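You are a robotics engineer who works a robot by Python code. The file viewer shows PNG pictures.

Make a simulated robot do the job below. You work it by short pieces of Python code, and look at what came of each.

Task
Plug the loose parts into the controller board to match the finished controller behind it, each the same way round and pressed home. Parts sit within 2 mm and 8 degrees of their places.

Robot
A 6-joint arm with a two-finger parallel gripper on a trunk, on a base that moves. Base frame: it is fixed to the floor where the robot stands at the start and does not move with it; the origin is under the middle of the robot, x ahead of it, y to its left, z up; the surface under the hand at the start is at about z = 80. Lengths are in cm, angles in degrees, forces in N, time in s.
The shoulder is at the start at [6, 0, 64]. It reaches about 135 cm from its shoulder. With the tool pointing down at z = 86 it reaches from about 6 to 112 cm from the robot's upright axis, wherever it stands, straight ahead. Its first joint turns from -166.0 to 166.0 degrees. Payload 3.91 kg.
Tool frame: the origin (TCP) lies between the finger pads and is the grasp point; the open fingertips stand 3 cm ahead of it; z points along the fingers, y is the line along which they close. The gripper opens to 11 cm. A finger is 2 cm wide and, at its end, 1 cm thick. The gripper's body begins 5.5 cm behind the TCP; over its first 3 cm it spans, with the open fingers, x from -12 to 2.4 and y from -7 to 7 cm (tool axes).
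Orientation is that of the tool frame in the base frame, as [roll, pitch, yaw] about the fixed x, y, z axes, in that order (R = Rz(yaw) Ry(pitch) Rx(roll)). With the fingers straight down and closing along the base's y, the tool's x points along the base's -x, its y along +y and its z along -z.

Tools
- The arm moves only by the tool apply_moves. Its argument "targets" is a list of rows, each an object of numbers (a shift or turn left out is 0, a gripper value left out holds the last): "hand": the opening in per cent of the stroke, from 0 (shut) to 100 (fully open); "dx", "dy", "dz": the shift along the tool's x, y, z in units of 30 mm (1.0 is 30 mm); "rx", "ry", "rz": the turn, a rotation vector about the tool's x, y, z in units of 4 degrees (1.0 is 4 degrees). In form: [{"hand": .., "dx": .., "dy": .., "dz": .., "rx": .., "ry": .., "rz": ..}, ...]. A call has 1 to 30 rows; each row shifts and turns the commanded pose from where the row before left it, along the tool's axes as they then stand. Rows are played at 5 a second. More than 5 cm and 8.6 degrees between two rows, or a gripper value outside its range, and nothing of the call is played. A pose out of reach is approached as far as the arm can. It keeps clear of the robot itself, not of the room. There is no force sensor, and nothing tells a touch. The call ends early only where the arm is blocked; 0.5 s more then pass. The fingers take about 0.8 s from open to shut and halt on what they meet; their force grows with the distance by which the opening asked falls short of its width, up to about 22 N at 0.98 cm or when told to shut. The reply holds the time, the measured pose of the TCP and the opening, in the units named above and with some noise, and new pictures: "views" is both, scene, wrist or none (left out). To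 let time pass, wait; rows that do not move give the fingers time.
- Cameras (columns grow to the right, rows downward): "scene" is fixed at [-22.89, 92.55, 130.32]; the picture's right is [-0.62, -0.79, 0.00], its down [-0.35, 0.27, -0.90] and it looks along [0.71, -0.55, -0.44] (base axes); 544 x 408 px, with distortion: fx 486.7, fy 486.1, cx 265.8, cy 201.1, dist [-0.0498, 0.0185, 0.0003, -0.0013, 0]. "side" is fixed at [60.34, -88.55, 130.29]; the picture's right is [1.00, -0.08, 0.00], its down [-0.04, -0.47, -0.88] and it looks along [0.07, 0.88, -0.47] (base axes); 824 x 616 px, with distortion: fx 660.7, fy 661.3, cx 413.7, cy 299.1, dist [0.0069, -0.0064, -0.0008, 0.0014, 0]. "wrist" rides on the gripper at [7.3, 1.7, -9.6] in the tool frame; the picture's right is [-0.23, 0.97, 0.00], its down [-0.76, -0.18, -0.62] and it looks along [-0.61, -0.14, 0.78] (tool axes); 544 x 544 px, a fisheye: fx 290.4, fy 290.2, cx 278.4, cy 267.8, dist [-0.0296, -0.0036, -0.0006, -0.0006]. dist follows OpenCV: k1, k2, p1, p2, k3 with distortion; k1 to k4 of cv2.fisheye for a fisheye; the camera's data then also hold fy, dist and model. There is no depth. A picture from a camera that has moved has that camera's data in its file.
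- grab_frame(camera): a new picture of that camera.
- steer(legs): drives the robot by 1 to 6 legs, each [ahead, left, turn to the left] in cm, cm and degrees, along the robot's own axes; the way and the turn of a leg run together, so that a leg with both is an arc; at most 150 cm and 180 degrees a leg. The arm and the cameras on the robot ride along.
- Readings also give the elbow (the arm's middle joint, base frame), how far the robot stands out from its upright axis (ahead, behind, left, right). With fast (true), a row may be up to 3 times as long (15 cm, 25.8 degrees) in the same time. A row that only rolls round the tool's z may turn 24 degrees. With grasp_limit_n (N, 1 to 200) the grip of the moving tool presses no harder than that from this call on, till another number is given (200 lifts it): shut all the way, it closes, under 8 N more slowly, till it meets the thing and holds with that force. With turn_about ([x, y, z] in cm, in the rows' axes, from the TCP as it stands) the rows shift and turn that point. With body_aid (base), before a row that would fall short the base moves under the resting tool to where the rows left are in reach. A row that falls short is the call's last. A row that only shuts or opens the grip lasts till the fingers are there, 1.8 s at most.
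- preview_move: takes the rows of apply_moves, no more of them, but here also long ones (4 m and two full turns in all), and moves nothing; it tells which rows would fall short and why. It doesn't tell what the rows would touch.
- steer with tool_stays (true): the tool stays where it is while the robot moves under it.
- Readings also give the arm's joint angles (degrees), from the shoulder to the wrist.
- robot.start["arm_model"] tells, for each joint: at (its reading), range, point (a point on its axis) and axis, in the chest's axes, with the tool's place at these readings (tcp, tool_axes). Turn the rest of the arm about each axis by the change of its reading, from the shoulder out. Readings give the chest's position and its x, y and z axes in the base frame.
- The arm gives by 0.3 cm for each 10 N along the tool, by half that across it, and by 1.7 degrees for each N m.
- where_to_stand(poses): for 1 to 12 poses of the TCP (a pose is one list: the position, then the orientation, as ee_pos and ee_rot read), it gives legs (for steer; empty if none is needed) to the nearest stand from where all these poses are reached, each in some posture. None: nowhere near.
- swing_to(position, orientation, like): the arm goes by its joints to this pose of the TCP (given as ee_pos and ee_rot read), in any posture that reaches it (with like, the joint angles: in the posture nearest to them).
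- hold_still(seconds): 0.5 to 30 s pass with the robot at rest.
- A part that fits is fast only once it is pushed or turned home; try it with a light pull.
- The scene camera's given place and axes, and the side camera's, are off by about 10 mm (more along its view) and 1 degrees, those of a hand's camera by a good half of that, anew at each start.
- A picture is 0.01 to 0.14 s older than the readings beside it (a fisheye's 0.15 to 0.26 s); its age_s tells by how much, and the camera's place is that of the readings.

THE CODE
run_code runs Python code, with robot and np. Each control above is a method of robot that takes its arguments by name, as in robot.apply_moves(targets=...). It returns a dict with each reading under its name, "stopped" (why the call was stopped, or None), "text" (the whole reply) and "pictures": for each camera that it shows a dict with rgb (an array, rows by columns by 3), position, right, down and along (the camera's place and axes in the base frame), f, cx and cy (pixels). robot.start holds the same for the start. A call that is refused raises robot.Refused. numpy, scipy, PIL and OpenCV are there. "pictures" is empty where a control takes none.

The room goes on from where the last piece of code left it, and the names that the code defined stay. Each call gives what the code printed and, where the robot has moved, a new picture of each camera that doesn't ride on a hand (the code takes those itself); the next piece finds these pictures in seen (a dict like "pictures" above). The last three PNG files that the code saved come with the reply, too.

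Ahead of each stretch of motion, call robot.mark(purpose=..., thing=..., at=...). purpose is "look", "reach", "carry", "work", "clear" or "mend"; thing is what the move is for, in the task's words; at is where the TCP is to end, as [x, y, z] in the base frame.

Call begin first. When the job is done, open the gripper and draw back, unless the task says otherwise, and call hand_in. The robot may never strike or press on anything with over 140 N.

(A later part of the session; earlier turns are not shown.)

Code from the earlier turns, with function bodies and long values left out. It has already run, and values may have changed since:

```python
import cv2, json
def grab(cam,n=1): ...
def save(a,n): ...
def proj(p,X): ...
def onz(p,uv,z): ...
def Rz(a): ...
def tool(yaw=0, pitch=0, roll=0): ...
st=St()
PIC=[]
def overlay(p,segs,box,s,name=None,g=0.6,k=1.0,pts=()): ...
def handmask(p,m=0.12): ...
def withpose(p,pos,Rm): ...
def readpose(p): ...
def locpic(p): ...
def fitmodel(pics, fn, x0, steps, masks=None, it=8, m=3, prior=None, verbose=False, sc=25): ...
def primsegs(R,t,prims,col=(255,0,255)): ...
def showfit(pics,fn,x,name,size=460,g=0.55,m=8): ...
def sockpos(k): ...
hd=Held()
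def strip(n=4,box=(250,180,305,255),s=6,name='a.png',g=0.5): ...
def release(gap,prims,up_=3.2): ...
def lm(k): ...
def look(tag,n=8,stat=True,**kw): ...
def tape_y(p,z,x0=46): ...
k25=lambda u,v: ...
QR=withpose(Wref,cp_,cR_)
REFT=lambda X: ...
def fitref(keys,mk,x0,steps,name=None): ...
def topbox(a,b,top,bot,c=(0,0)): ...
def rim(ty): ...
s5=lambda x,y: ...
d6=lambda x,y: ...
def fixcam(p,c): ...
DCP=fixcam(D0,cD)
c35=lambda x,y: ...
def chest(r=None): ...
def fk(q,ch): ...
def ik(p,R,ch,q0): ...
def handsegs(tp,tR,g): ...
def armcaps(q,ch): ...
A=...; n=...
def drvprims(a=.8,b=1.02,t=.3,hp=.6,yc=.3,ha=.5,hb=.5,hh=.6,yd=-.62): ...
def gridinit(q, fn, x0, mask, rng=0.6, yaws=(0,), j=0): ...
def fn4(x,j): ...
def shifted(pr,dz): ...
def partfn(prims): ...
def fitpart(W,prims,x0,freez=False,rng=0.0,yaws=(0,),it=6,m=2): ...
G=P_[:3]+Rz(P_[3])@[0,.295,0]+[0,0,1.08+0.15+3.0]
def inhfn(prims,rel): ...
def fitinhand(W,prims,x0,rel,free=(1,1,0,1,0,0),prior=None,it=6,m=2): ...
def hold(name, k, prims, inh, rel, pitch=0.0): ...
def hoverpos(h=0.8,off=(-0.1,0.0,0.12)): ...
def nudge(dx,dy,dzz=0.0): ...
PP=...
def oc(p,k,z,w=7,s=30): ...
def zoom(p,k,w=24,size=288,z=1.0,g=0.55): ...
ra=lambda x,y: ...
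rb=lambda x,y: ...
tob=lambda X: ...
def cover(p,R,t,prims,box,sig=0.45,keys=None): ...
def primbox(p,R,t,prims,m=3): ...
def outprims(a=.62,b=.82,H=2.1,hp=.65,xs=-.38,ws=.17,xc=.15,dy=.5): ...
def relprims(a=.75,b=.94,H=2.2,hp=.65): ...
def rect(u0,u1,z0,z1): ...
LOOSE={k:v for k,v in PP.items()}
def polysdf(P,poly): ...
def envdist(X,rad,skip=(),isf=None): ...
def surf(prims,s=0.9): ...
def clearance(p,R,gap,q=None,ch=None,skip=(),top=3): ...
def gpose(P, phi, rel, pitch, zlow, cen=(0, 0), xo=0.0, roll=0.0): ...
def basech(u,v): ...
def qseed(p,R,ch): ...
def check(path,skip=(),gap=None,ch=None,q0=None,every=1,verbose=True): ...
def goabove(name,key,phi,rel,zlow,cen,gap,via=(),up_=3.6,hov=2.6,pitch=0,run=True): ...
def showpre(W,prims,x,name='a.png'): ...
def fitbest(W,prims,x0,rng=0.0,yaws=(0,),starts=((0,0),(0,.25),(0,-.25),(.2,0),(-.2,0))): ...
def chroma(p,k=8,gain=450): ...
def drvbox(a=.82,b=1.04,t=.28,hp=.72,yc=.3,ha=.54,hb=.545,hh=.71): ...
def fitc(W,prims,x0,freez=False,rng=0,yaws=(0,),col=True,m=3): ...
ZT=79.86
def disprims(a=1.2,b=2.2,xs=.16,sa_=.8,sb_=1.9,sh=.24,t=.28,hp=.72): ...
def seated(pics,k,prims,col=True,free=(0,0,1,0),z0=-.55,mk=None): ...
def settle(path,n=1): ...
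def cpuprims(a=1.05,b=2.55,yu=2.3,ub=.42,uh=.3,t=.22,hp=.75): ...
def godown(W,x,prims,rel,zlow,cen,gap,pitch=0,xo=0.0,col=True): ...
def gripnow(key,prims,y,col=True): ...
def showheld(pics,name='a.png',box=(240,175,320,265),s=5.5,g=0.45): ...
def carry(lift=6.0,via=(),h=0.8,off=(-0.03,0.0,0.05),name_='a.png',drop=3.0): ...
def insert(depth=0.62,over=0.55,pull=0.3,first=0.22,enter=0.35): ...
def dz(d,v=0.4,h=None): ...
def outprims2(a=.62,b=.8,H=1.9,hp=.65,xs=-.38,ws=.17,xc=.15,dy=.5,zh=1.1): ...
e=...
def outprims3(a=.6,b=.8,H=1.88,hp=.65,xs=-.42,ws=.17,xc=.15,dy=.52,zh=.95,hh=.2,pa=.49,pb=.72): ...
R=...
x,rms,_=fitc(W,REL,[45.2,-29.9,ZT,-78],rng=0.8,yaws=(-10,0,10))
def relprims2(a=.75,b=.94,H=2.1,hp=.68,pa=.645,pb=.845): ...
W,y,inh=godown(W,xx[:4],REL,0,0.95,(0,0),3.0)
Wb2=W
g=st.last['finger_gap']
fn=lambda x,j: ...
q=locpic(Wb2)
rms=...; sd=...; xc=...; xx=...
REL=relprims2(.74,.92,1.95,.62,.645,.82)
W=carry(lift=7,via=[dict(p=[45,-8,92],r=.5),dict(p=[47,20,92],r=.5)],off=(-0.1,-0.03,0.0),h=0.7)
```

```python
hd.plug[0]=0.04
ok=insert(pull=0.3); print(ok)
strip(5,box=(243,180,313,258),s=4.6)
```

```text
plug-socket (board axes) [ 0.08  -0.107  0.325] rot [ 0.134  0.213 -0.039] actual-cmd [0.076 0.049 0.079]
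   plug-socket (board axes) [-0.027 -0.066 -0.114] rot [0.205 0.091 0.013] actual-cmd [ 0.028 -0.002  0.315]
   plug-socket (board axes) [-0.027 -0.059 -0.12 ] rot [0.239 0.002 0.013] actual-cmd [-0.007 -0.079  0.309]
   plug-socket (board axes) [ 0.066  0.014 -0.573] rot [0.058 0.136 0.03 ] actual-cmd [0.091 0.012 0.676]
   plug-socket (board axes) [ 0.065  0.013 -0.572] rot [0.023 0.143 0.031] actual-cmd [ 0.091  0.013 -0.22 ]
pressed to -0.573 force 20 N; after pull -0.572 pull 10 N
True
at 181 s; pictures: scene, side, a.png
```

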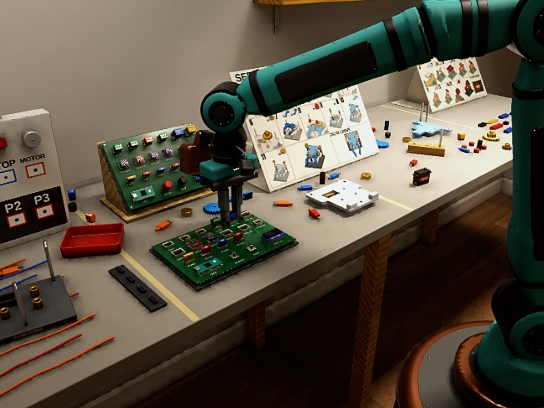

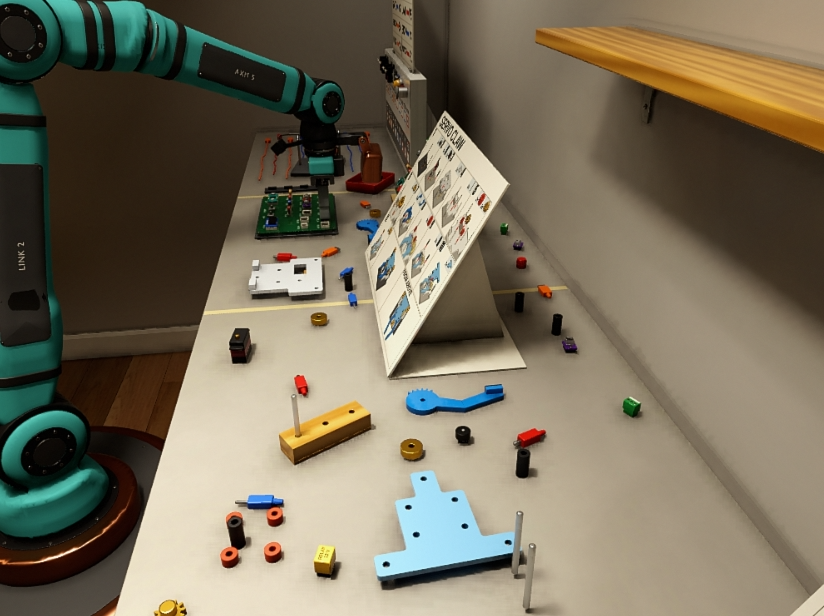

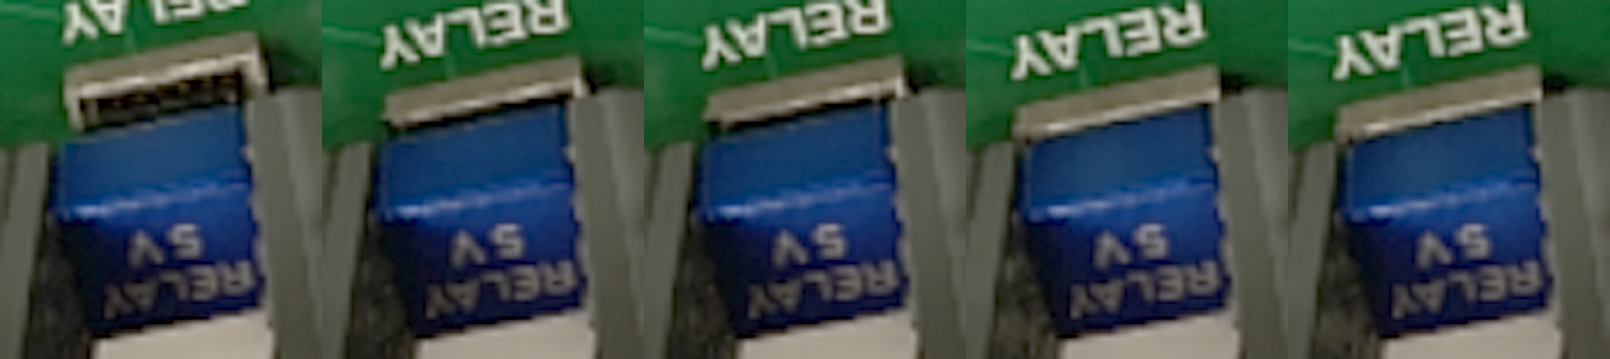

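```python
RELI=[('box',[0,0,.68],[.76,.94,.68])]
release(2.7,RELI)
W=goabove('yellow relay','yellow',170,0,0.95,(0,0),3.0,via=[dict(p=[47,18,93],R=tool(-52),r=.5),dict(p=[49,-14,94],R=tool(-122),r=.5)],hov=2.8); Wy1=W
x,rms,_=fitc(W,REL,[55,-44.6,ZT,170],rng=0.8,yaws=(-10,0,10)); print(x,rms); showpre(W,REL,x)
```

```text
rows 31 clear [(1.4, 22, 'finger', 'woodpin'), (5.8, 0, 'brown', 'stand'), (6.6, 4, 'brown', 'sign'), (6.8, 16, 'finger', 'servo')] q end [ 43.   9.   0. 102.   0.  70. 147.] q6 min 68.0 
t 189.5 p [ 55.19 -44.59  86.97] err [0.19 0.01 0.36] rot err [0.052 0.295 0.1  ] gap 2.95 q [42.2, 8.2, 0.0, 101.7, -0.2, 70.0, 147.6]
[ 55.163 -44.668  79.86  166.728] 11.066355112535845
at 190 s; pictures: scene, side, a.png
```

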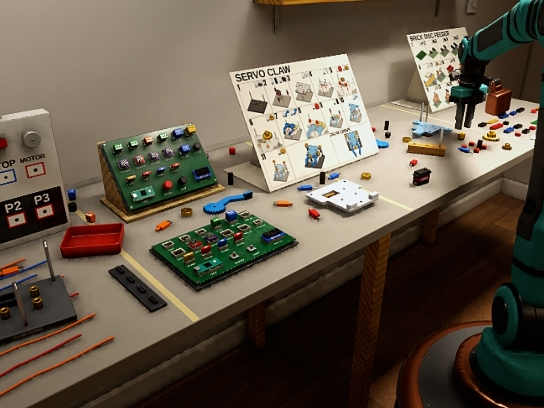

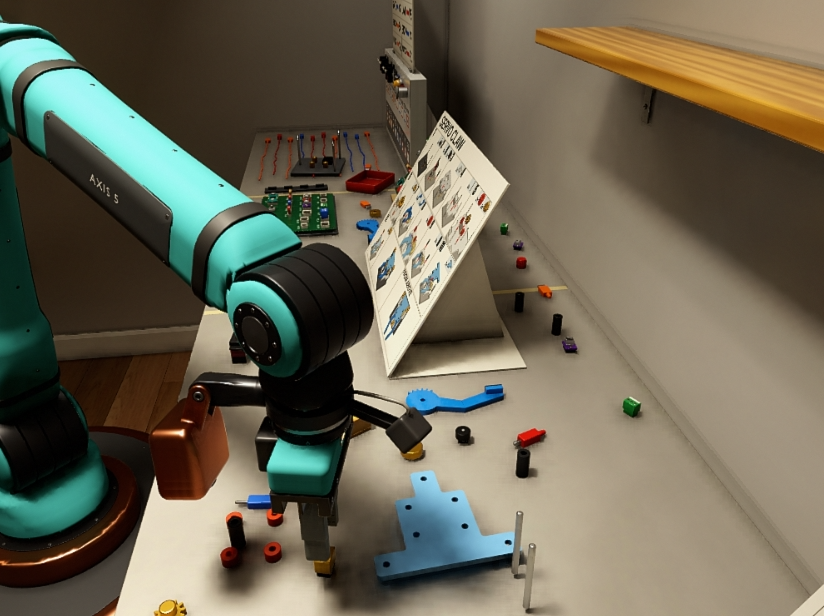

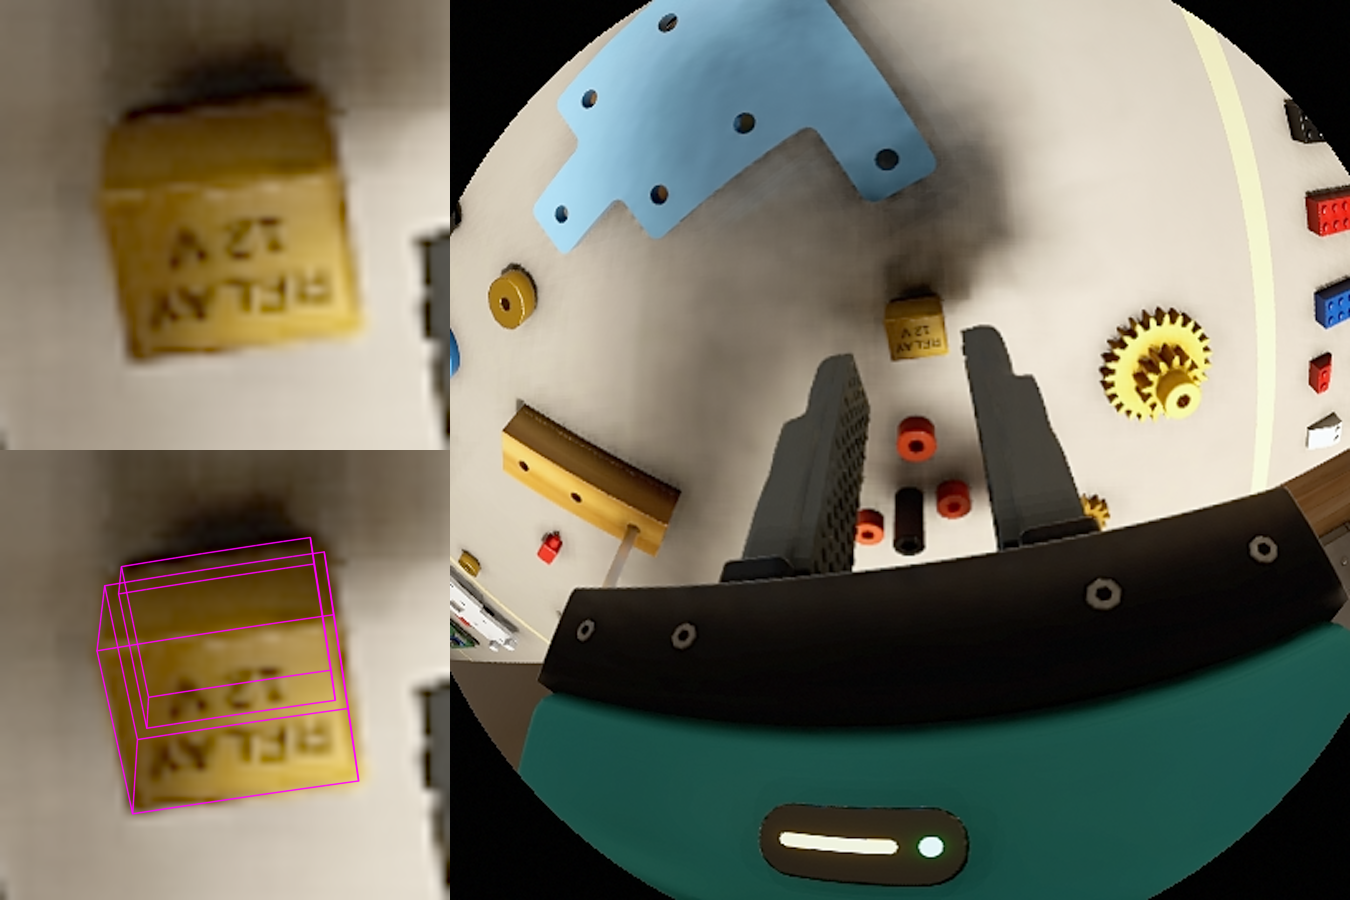

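```python
W,y,inh=godown(W,x+[0,0,0,-0.7],REL,0,0.95,(0,0),3.0); Wy2=W
```

```text
at [ 55.193 -44.734  79.86  165.869] 12.5 in tool [ 0.004 -0.052  3.983] with free z [0.298 0.032 3.559] yaw err [0.019 0.225 0.412] read-cmd [ 0.127 -0.098  0.138]
at 191 s; pictures: scene, side, a.png
```

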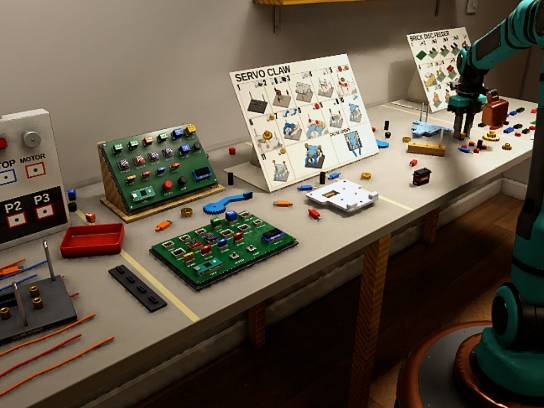

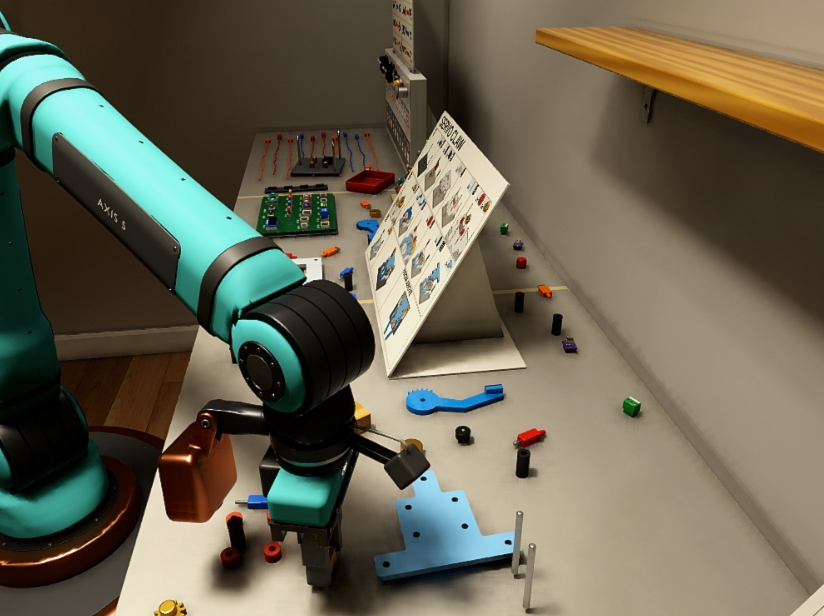

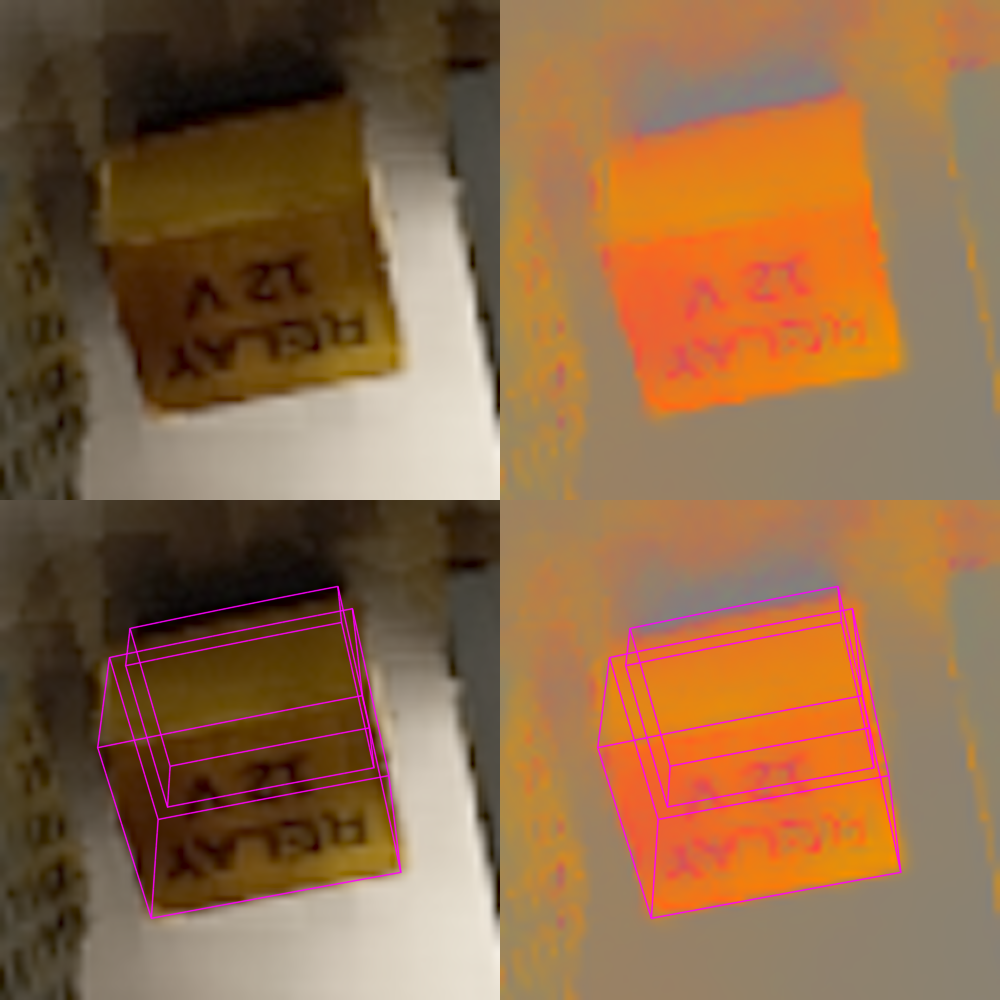

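```python
fn=lambda x,j:(Rz(x[3]),x[:3],relprims2(*x[4:]))
q=locpic(Wy2)
xx,rms,sd,out=fitmodel([chroma(q)],fn,[*y,.75,.92,2.05,.62,.645,.82],[.03,.03,0,1,0,.02,.03,0,0,0],[handmask(Wy2,.06)],it=12); tp,tR=readpose(Wy2); print(xx,rms,tR.T@(xx[:3]-tp))
x2=xx.copy(); x2[:2]+=0.09*(tR[:2,0]); x2[6]=2.1
x2,rms,sd,out=fitmodel([chroma(q)],fn,x2,[.03,.03,0,1,0,.02,.03,0,0,0],[handmask(Wy2,.06)],it=12); print(x2,rms,tR.T@(x2[:3]-tp))
inh2=gripnow('yellow',REL,y); Wy3=PIC[-1]; print(st.last['finger_gap'])
save(np.hstack([showfit([q],fn,xx,None,size=600,m=6,g=0.35),showfit([q],fn,x2,None,size=600,m=6,g=0.35)]),'a.png')
```

```text
[ 55.279 -44.799  79.86  165.734   0.75    0.939   2.078   0.62    0.645   0.82 ] 11.426014904432787 [ 0.102 -0.01   3.983]
[ 55.279 -44.799  79.86  165.743   0.75    0.939   2.079   0.62    0.645   0.82 ] 11.425777500971547 [ 0.103 -0.01   3.983]
t 191.5 p [ 55.21 -44.67  83.88] err [0.144 0.018 0.175] rot err [0.072 0.291 0.272] gap 1.83 q [42.2, 9.2, 0.0, 103.8, -0.1, 67.0, 151.6]
gripped [ 55.073 -44.571  79.86  165.961] in tool [-0.141 -0.057  3.964] yaw 0.09250556216073846 [0.148 0.025 0.118]
1.83
at 192 s; pictures: scene, side, a.png
```

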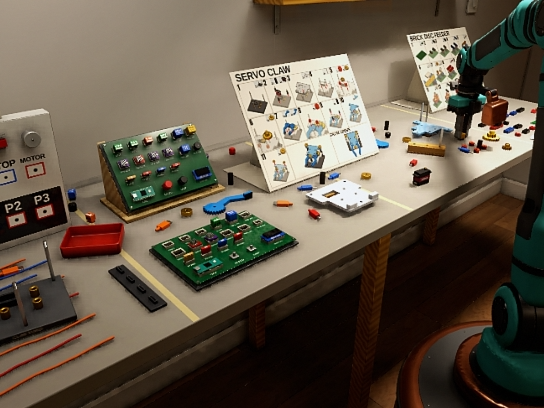

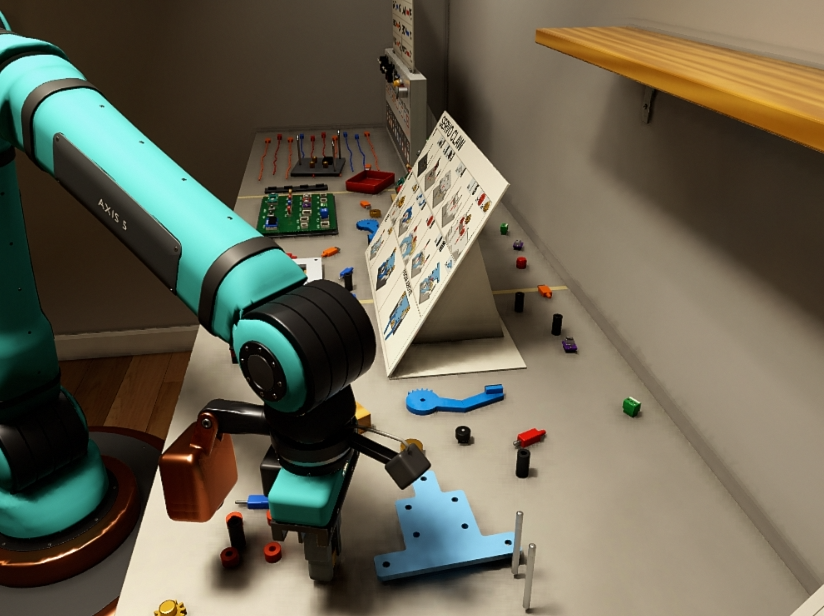

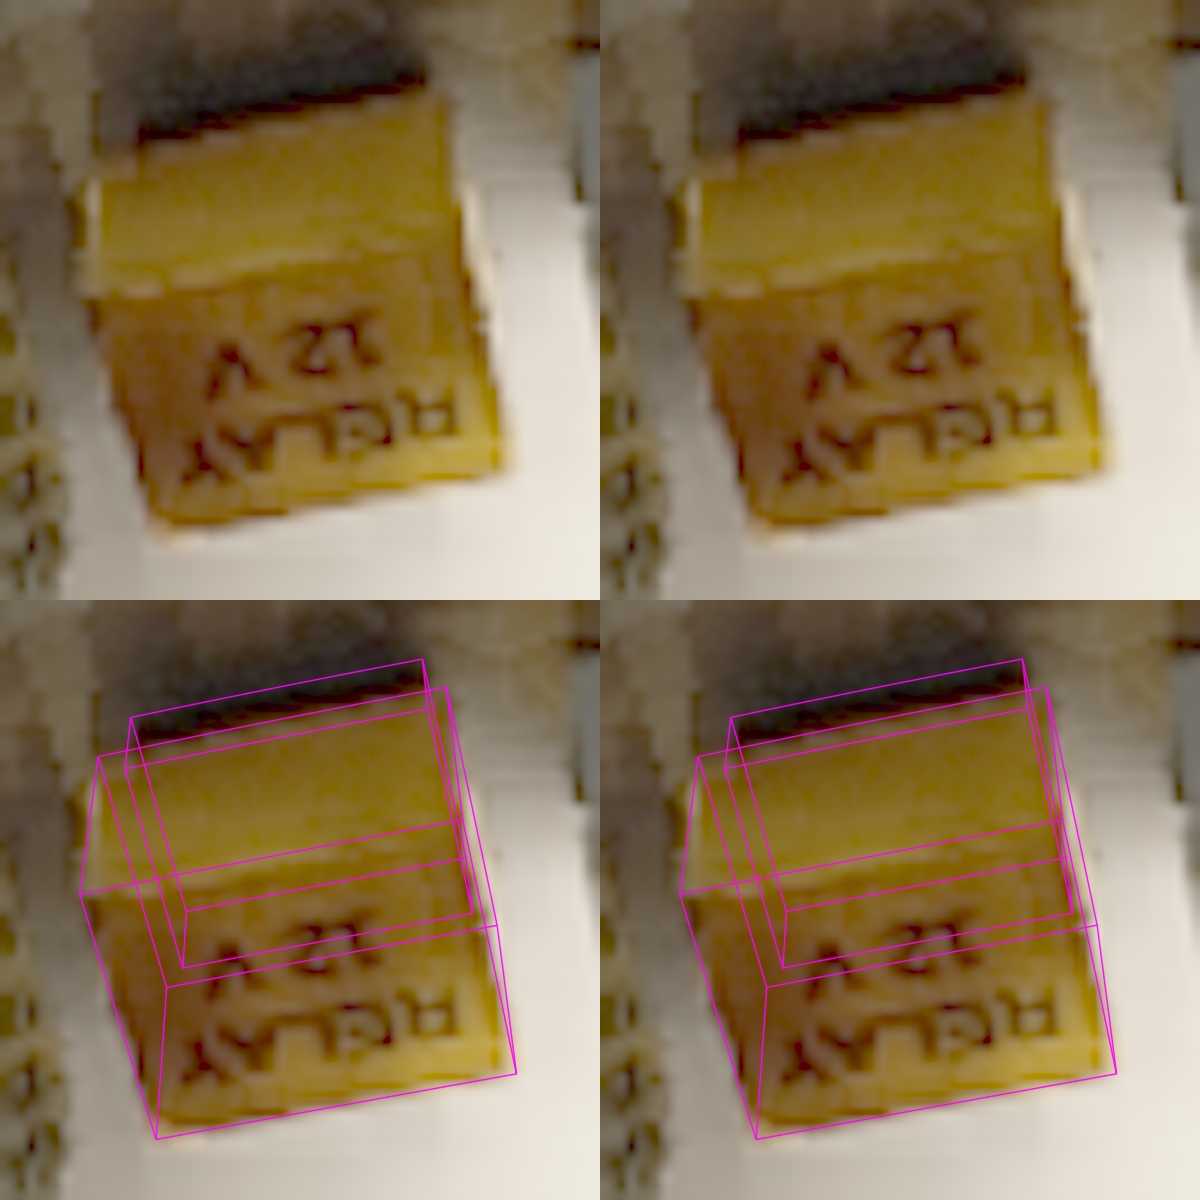

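```python
REL=relprims2(.75,.93,2.07,.62,.645,.82)
hold('yellow relay','REL2',REL,[0.05,0,3.97],0,0)
W=carry(lift=7.5,via=[dict(p=[47.5,-27,94.5],R=tool(-145),r=.5),dict(p=[46,12,93],R=tool(-62),r=.5)],off=(-0.08,0.03,0.0),h=0.7)
```

```text
rows 31 clear [(3.8, 6, 'finger', 'woodpin'), (5.9, 24, 'brown', 'sign'), (6.2, 30, 'brown', 'stand'), (6.6, 14, 'finger', 'servo')] q end [-41.   5.   0. 107.  -0.  68.  38.] q6 min 68.0 
t 199.7 p [52.76 40.29 86.59] err [-0.024 -0.145  0.192] rot err [0.189 0.21  0.15 ] gap 1.83 q [-40.6, 4.0, 0.0, 107.2, 0.3, 68.7, 37.5]
locate hover socks 5 labels 10 coarse [0. 0.] rms 0.093 tool-read [-0.016 -0.014  0.076] [-0.077 -0.055  0.002]
   plug-socket (board axes) [ 0.087 -0.201  0.927] rot [0.107 0.238 0.129] actual-cmd [ 0.034 -0.174  0.227]
at 200 s; pictures: scene, side, a.png
```

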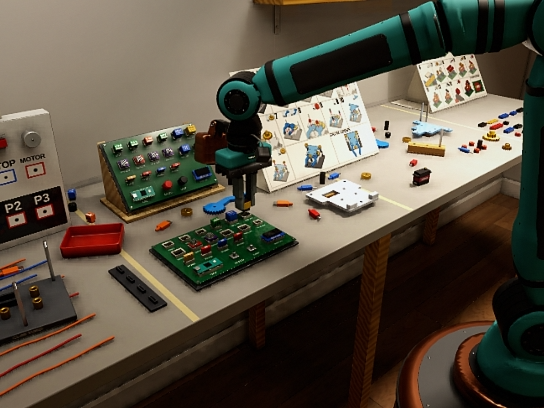

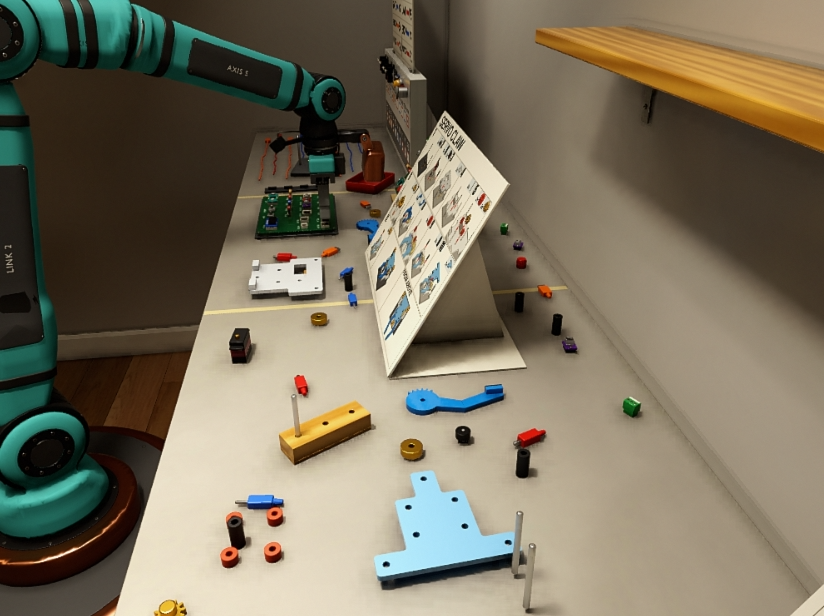

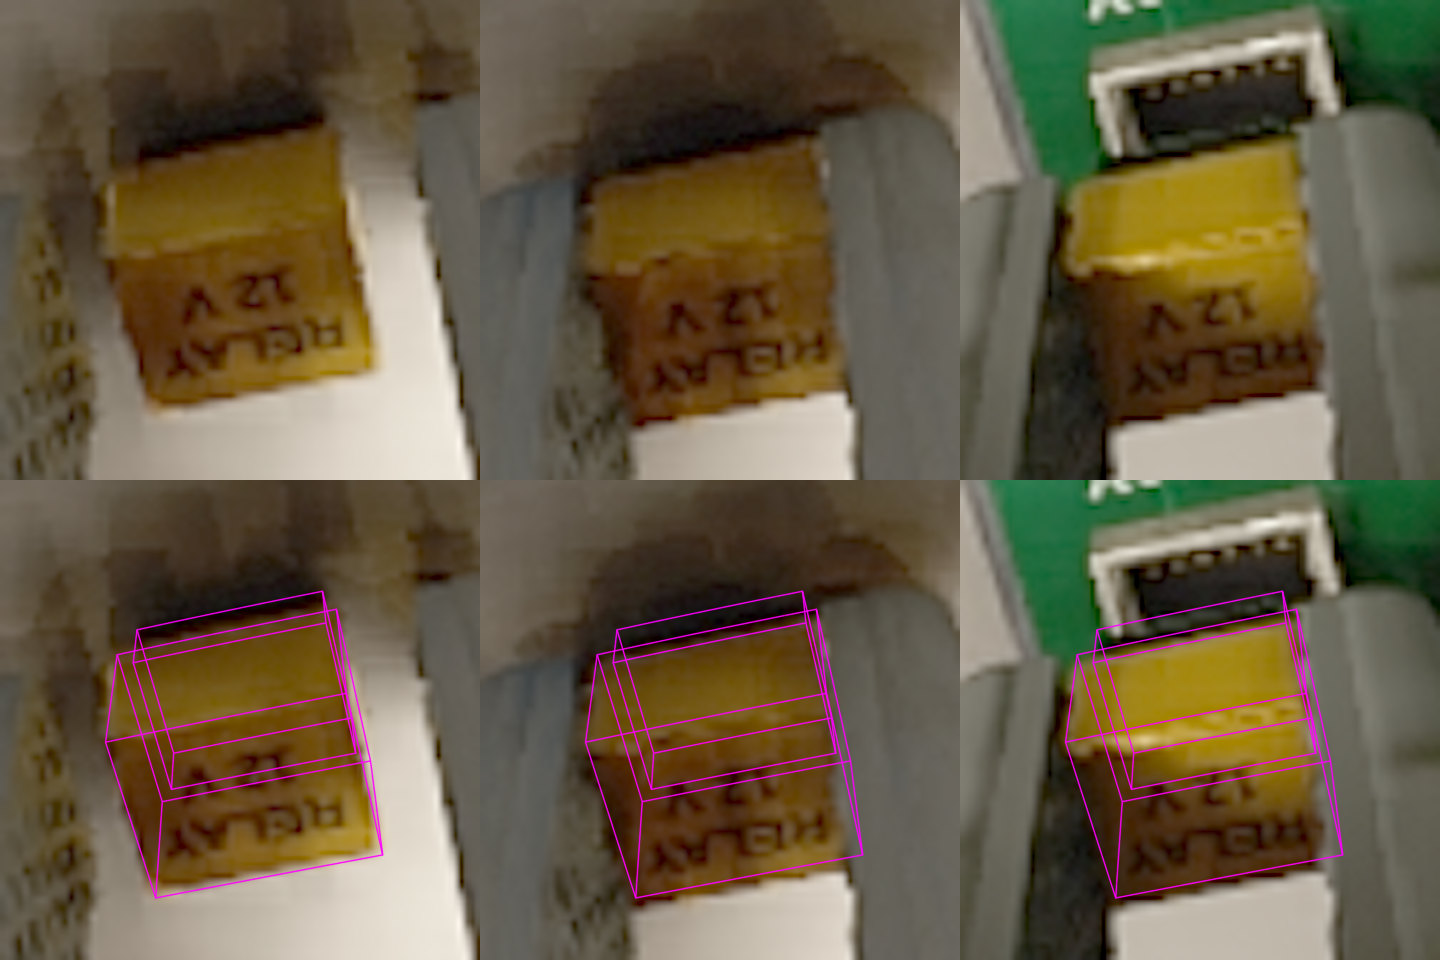

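```python
hd.plug[0]=-0.03
ok=insert(pull=0.3); print(ok)
strip(5,box=(243,180,313,258),s=4.6)
```

```text
plug-socket (board axes) [0.012 0.124 0.066] rot [-0.253 -0.181  0.102] actual-cmd [ 0.027 -0.032  0.073]
   plug-socket (board axes) [ 0.001  0.068 -0.191] rot [-0.193 -0.244  0.099] actual-cmd [0.018 0.007 0.232]
   plug-socket (board axes) [ 0.001  0.058 -0.206] rot [-0.291 -0.28   0.087] actual-cmd [0.014 0.085 0.217]
   plug-socket (board axes) [ 0.041  0.014 -0.608] rot [-0.172 -0.343  0.122] actual-cmd [0.051 0.035 0.635]
   plug-socket (board axes) [ 0.045  0.013 -0.609] rot [-0.192 -0.452  0.056] actual-cmd [ 0.048  0.035 -0.229]
pressed to -0.608 force 19 N; after pull -0.609 pull 10 N
True
at 204 s; pictures: scene, side, a.png
```

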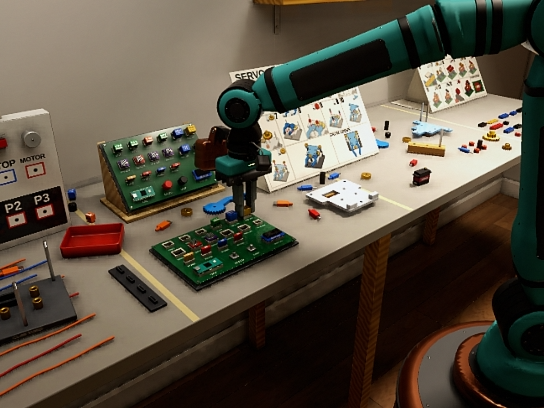

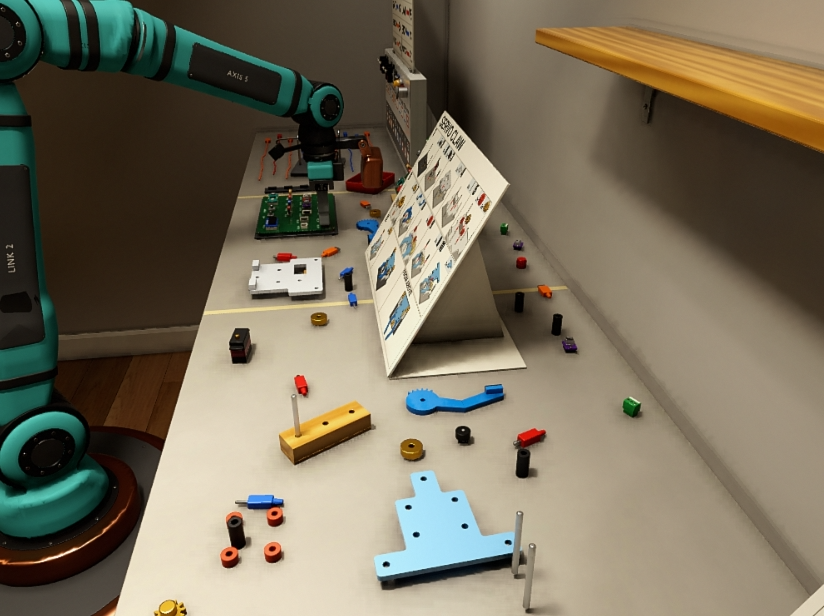

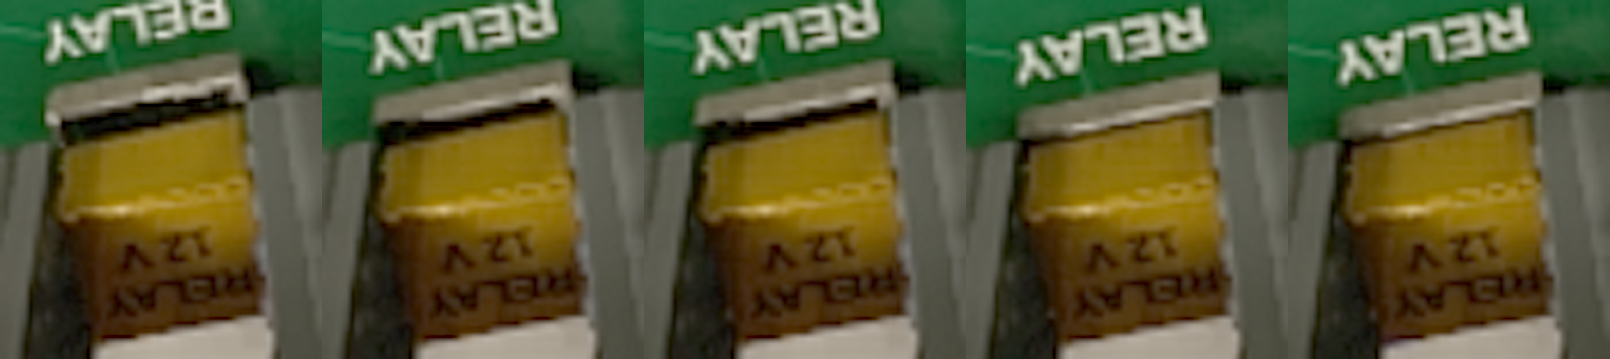

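```python
S1=withpose(grab('side',24),*DCP); S1['flt']=S1['flt'].astype(np.float32)
uv=proj(S1,[70.6,-27.6,ZT+.9])[0]; box=(int(uv[0])-15,int(uv[1])-15,int(uv[0])+15,int(uv[1])+15)
a=cv2.resize(overlay(S1,[],box,20,g=0.4),(600,600))
print(type(QR), QR.keys() if isinstance(QR,dict) else len(QR))
Q=QR if isinstance(QR,dict) else QR[0]
def qz(k,h=1.0,w=14,size=600,g=0.45):
    uv=proj(Q,sockpos(k)+[0,0,h])[0]; box=(int(uv[0])-w,int(uv[1])-w,int(uv[0])+w,int(uv[1])+w); return cv2.resize(overlay(Q,[],box,size/2/w,g=g),(size,size))
save(np.vstack([np.hstack([a,qz('BUZ1',.8,22)]),np.hstack([qz('POT1',.8,22),qz('POT2',.8,22)])]),'a.png')
print(Q['position'],Q.get('tag'))
```

```text
<class 'dict'> dict_keys(['position', 'right', 'down', 'along', 'f', 'cx', 'cy', 'fy', 'dist', 'model', 'age_s', 'rgb', 'flt', 'tag', 'tp', 'tR', 'cp', 'cR', 'gap', 'q', 'base'])
[ 43.855  48.266 102.48 ] ref2
at 204 s; pictures: a.png
```

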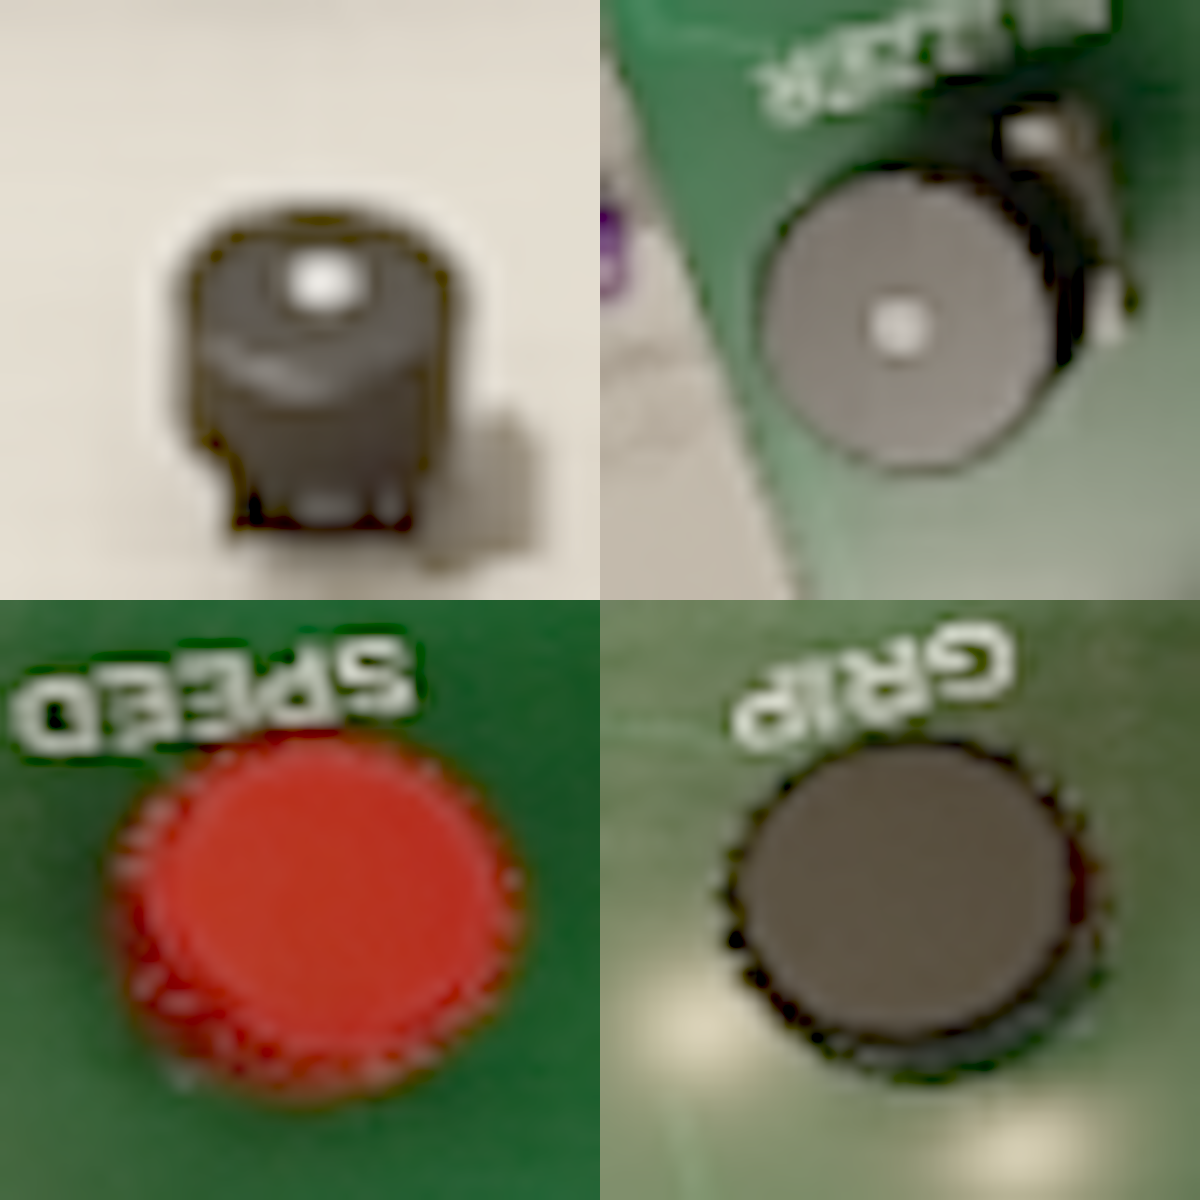

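```python
def buzprims(r=.85,H=1.8,hp=.62,pa=.45,pb=.6): 
    g={i:100+i for i in range(6)}
    return [('cyl',[0,0,(hp+H)/2],r,(H-hp)/2),('box',[0,0,hp/2],[pa,pb,hp/2]),('cyl',[0,0,H],.17,.012,g)]
fn=lambda x,j:(Rz(x[3]),x[:3],buzprims(*x[4:]))
# keep the picture size of the side camera in mind: work on a shifted crop
res=[]
for phi in range(-20,160,15):
    xx,rms,sd,out=fitmodel([S1],fn,[70.7,-27.7,ZT,phi,.85,1.7,.62],[.03,.03,0,0,.02,.03,0],None,it=8,m=2); res.append((rms,xx)); print(phi,round(rms,2),xx)
xx=min(res,key=lambda r:r[0])[1]
xx,rms,sd,out=fitmodel([S1],fn,xx,[.03,.03,0,2,.02,.03,.03],None,it=8,m=2); print(xx,rms,sd)
b=cv2.resize(overlay(S1,primsegs(*fn(xx,0)),box,20,g=0.4),(600,600)); save(np.hstack([a,b]),'a.png')
```

```text
-20 34.18 [ 70.478 -28.192  79.86  -20.      0.851   1.648   0.62 ]
-5 33.4 [ 70.466 -28.261  79.86   -5.      0.842   1.719   0.62 ]
10 32.43 [ 70.471 -28.21   79.86   10.      0.845   1.673   0.62 ]
25 32.71 [ 70.476 -28.187  79.86   25.      0.842   1.66    0.62 ]
40 32.56 [ 70.467 -28.226  79.86   40.      0.846   1.688   0.62 ]
55 32.96 [ 70.465 -28.263  79.86   55.      0.846   1.709   0.62 ]
70 33.66 [ 70.477 -28.206  79.86   70.      0.844   1.666   0.62 ]
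85 33.59 [ 70.485 -28.149  79.86   85.      0.846   1.622   0.62 ]
100 34.09 [ 70.48  -28.172  79.86  100.      0.846   1.642   0.62 ]
115 34.61 [ 70.475 -28.212  79.86  115.      0.847   1.668   0.62 ]
130 34.78 [ 70.468 -28.254  79.86  130.      0.845   1.703   0.62 ]
145 34.19 [ 70.468 -28.265  79.86  145.      0.84    1.731   0.62 ]
[ 70.44  -28.404  79.86   19.466   0.846   1.822   0.57 ] 30.455528993988697 [0.005 0.015 0.    2.695 0.004 0.015 0.029]
at 204 s; pictures: a.png
```

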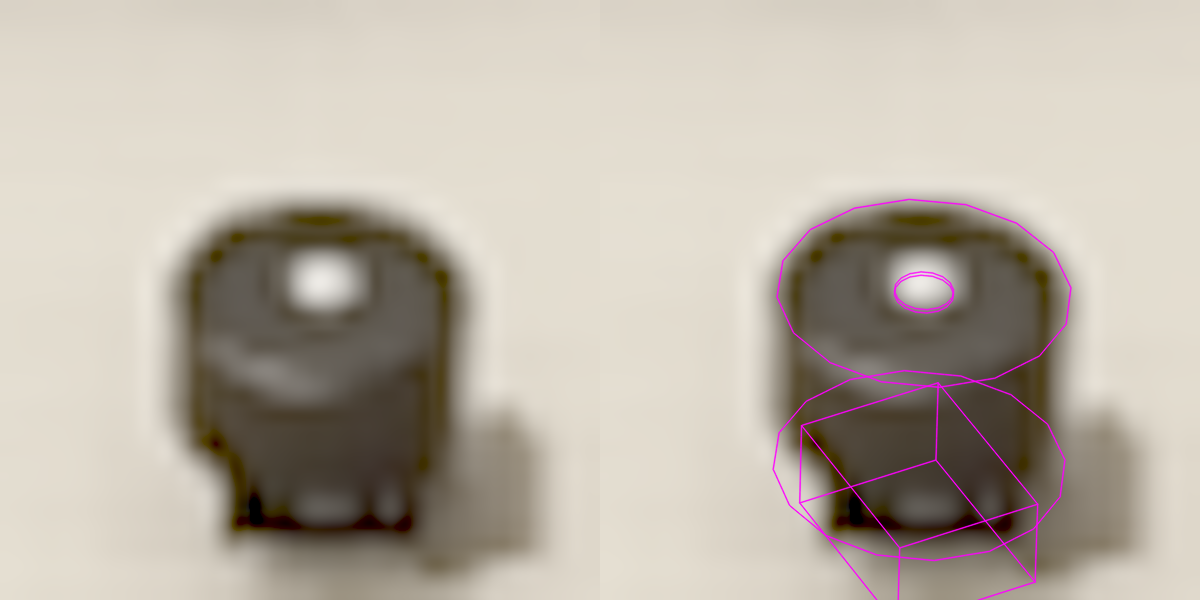

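```python
x0_,y0_=box[:2]; sub=S1['flt'][box[1]:box[3],box[0]:box[2]].mean(-1); np.set_printoptions(linewidth=220); print(np.round(sub[8:30,6:29]).astype(int))
```

```text
[[173 173 174 173 173 176 177 176 178 180 178 177 175 174 173 175 175 174 175 176 175 175 175]
 [177 176 177 178 179 183 178 171 163 163 163 163 170 179 181 179 177 176 177 176 177 176 175]
 [176 177 179 183 170 124  91  65  37  32  33  40  69 107 145 179 182 177 176 175 176 175 174]
 [177 179 186 169  82  27  17  15  11   9   9  10  14  21  45 104 173 182 176 175 175 175 175]
 [177 182 180  85  18  11  16  16  15  31  34  18  15  14  11  27  96 173 179 174 174 175 175]
 [175 182 126  32  12  17  18  18  49 148 160  81  20  18  17  10  29 124 182 175 174 175 176]
 [175 184  93  17  15  18  19  16  50 169 172  95  22  18  18  15  15  89 173 176 175 175 176]
 [172 182  95  18  16  19  20  17  15  43  51  22  16  19  19  16  13  76 169 176 175 175 176]
 [170 180 105  24  19  19  19  19  18  16  18  17  19  20  19  16  17  91 171 174 172 174 174]
 [171 175 102  28  28  33  22  20  20  20  21  21  21  21  16  12  20  98 168 169 167 169 170]
 [171 175  98  26  14  28  41  48  36  27  23  20  15  12   6   8  22 107 173 170 167 170 171]
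 [171 173  95  24  12  12  15  28  35  33  23  14   9   7   8   7  24 110 170 166 169 170 173]
 [168 172  94  22  12  12  10   9  10  10   9   8   7   7   7   7  22  94 116 110 154 165 171]
 [166 172 120  31   8  11  10  10   9   8   8   7   8   7   6   7  19  64  68  64 111 150 168]
 [163 166 160  60  10   6  10   9   8   8   7   7   6   6   6   7  22  53  57  56  77 130 163]
 [161 160 157 138  64   9   7   8   7   7   6   6   5   5   4   7  25  48  53  54  71 127 166]
 [159 157 152 155 129  24   2   8   6  10   9   7   4   8   4  16  24  39  49  53  71 126 164]
 [156 153 148 148 139  25   0   3   4  18  19  12   2  13   2  18  29  39  47  52  71 125 163]
 [157 154 149 146 125  24   9   4   2   2   2   2   2   2   3  23  32  38  44  48  69 123 161]
 [157 153 150 143 131  82  79  52  33  27  25  26  30  27  23  25  31  38  46  56  82 129 161]
 [166 162 161 156 147 138 113  75  58  54  50  49  51  50  50  32  39  63 105 133 147 152 161]
 [164 162 160 153 144 139 118  94  83  77  64  62  67  73  77  81  92 113 143 149 155 160 164]]
at 204 s; pictures: none, as the robot has not moved
```

```python
o=np.array([box[0]+6,box[1]+8])
A=onz(S1,o+[4.65,18.72],ZT); B=onz(S1,o+[14.95,18.98],ZT); print(A,B,np.linalg.norm(B-A),np.degrees(np.arctan2(*(B-A)[1::-1])))
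C=(A+B)/2; e=(B-A)/np.linalg.norm(B-A); n=np.array([-e[1],e[0],0]); C0=C+0.43*n; print(C0)
for H in (1.4,1.5,1.6,1.7,1.8): print(H,onz(S1,o+[9.6,5.55],ZT+H))
G,R=gpose(C0,-96,0,0,0.9); print(clearance(G,R,2.8,skip=('buzzer',),top=5))
```

```text
Traceback (most recent call last):
  File "code110", line 2, in <module>
    A=onz(S1,o+[4.65,18.72],ZT); B=onz(S1,o+[14.95,18.98],ZT); print(A,B,np.linalg.norm(B-A),np.degrees(np.arctan2(*(B-A)[1::-1])))
                                                                                                        ~~~~~~~~~~^^^^^^^^^^^^^^^
TypeError: arctan2() takes from 2 to 3 positional arguments but 1 were given
at 204 s; pictures: none, as the robot has not moved
```

```python
A=np.ravel(A); B=np.ravel(B); print(A,B,np.linalg.norm(B-A),np.degrees(np.arctan2((B-A)[1],(B-A)[0])))
C=(A+B)/2; e=(B-A)/np.linalg.norm(B-A); n=np.array([-e[1],e[0],0]); C0=C+0.43*n; print(C0)
for H in (1.4,1.5,1.6,1.7,1.8): print(H,onz(S1,o+[9.6,5.55],ZT+H))
G,R=gpose(C0,-96,0,0,0.9); print(clearance(G,R,2.8,skip=('buzzer',),top=5))
```

```text
[ 69.896 -28.367  79.86 ] [ 71.076 -28.534  79.86 ] 1.191432786583162 -8.043088243503252
[ 70.546 -28.025  79.86 ]
1.4 [[ 70.536 -27.781  81.26 ]]
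1.5 [[ 70.514 -27.904  81.36 ]]
1.6 [[ 70.493 -28.027  81.46 ]]
1.7 [[ 70.471 -28.151  81.56 ]]
1.8 [[ 70.449 -28.274  81.66 ]]
[(4.5, 'camera', 'sign'), (4.7, 'finger', 'spacer4'), (6.2, 'brown', 'pinC'), (8.7, 'brown', 'table'), (9.8, 'brown', 'pinD')]
at 204 s; pictures: none, as the robot has not moved
```

```python
PP['buzzer']=(70.52,-28.03); LOOSE['buzzer']=PP['buzzer']
BUZ=buzprims(.87,1.6,.62,.44,.59)
release(2.7,RELI)
W=goabove('buzzer','buzzer',-98,0,0.88,(0,0),2.9,via=[dict(p=[49,16,93],R=tool(-35),r=.5),dict(p=[52,-14,94],R=tool(-80),r=.6),dict(p=[60,-26,93.5],R=tool(-95),r=.5)],hov=2.4); Wz1=W
x,rms,_=fitc(W,BUZ,[70.52,-28.03,ZT,-98],rng=0.6,col=False); print(x,rms); showpre(W,BUZ,x)
```

```text
rows 24 clear [(4.5, 22, 'camera', 'sign'), (5.0, 23, 'finger', 'spacer4'), (5.5, 4, 'brown', 'sign'), (6.0, 0, 'brown', 'stand')] q end [24. 13.  0. 97.  0. 70. 74.] q6 min 68.0 
t 210.6 p [ 70.7  -28.07  86.26] err [ 0.18 -0.04  0.12] rot err [-0.014 -0.099  0.2  ] gap 2.84 q [23.5, 12.1, 0.0, 97.4, 0.1, 70.2, 74.4]
[ 70.72  -27.599  79.86  -81.673] 36.23842594228112
at 211 s; pictures: scene, side, a.png
```

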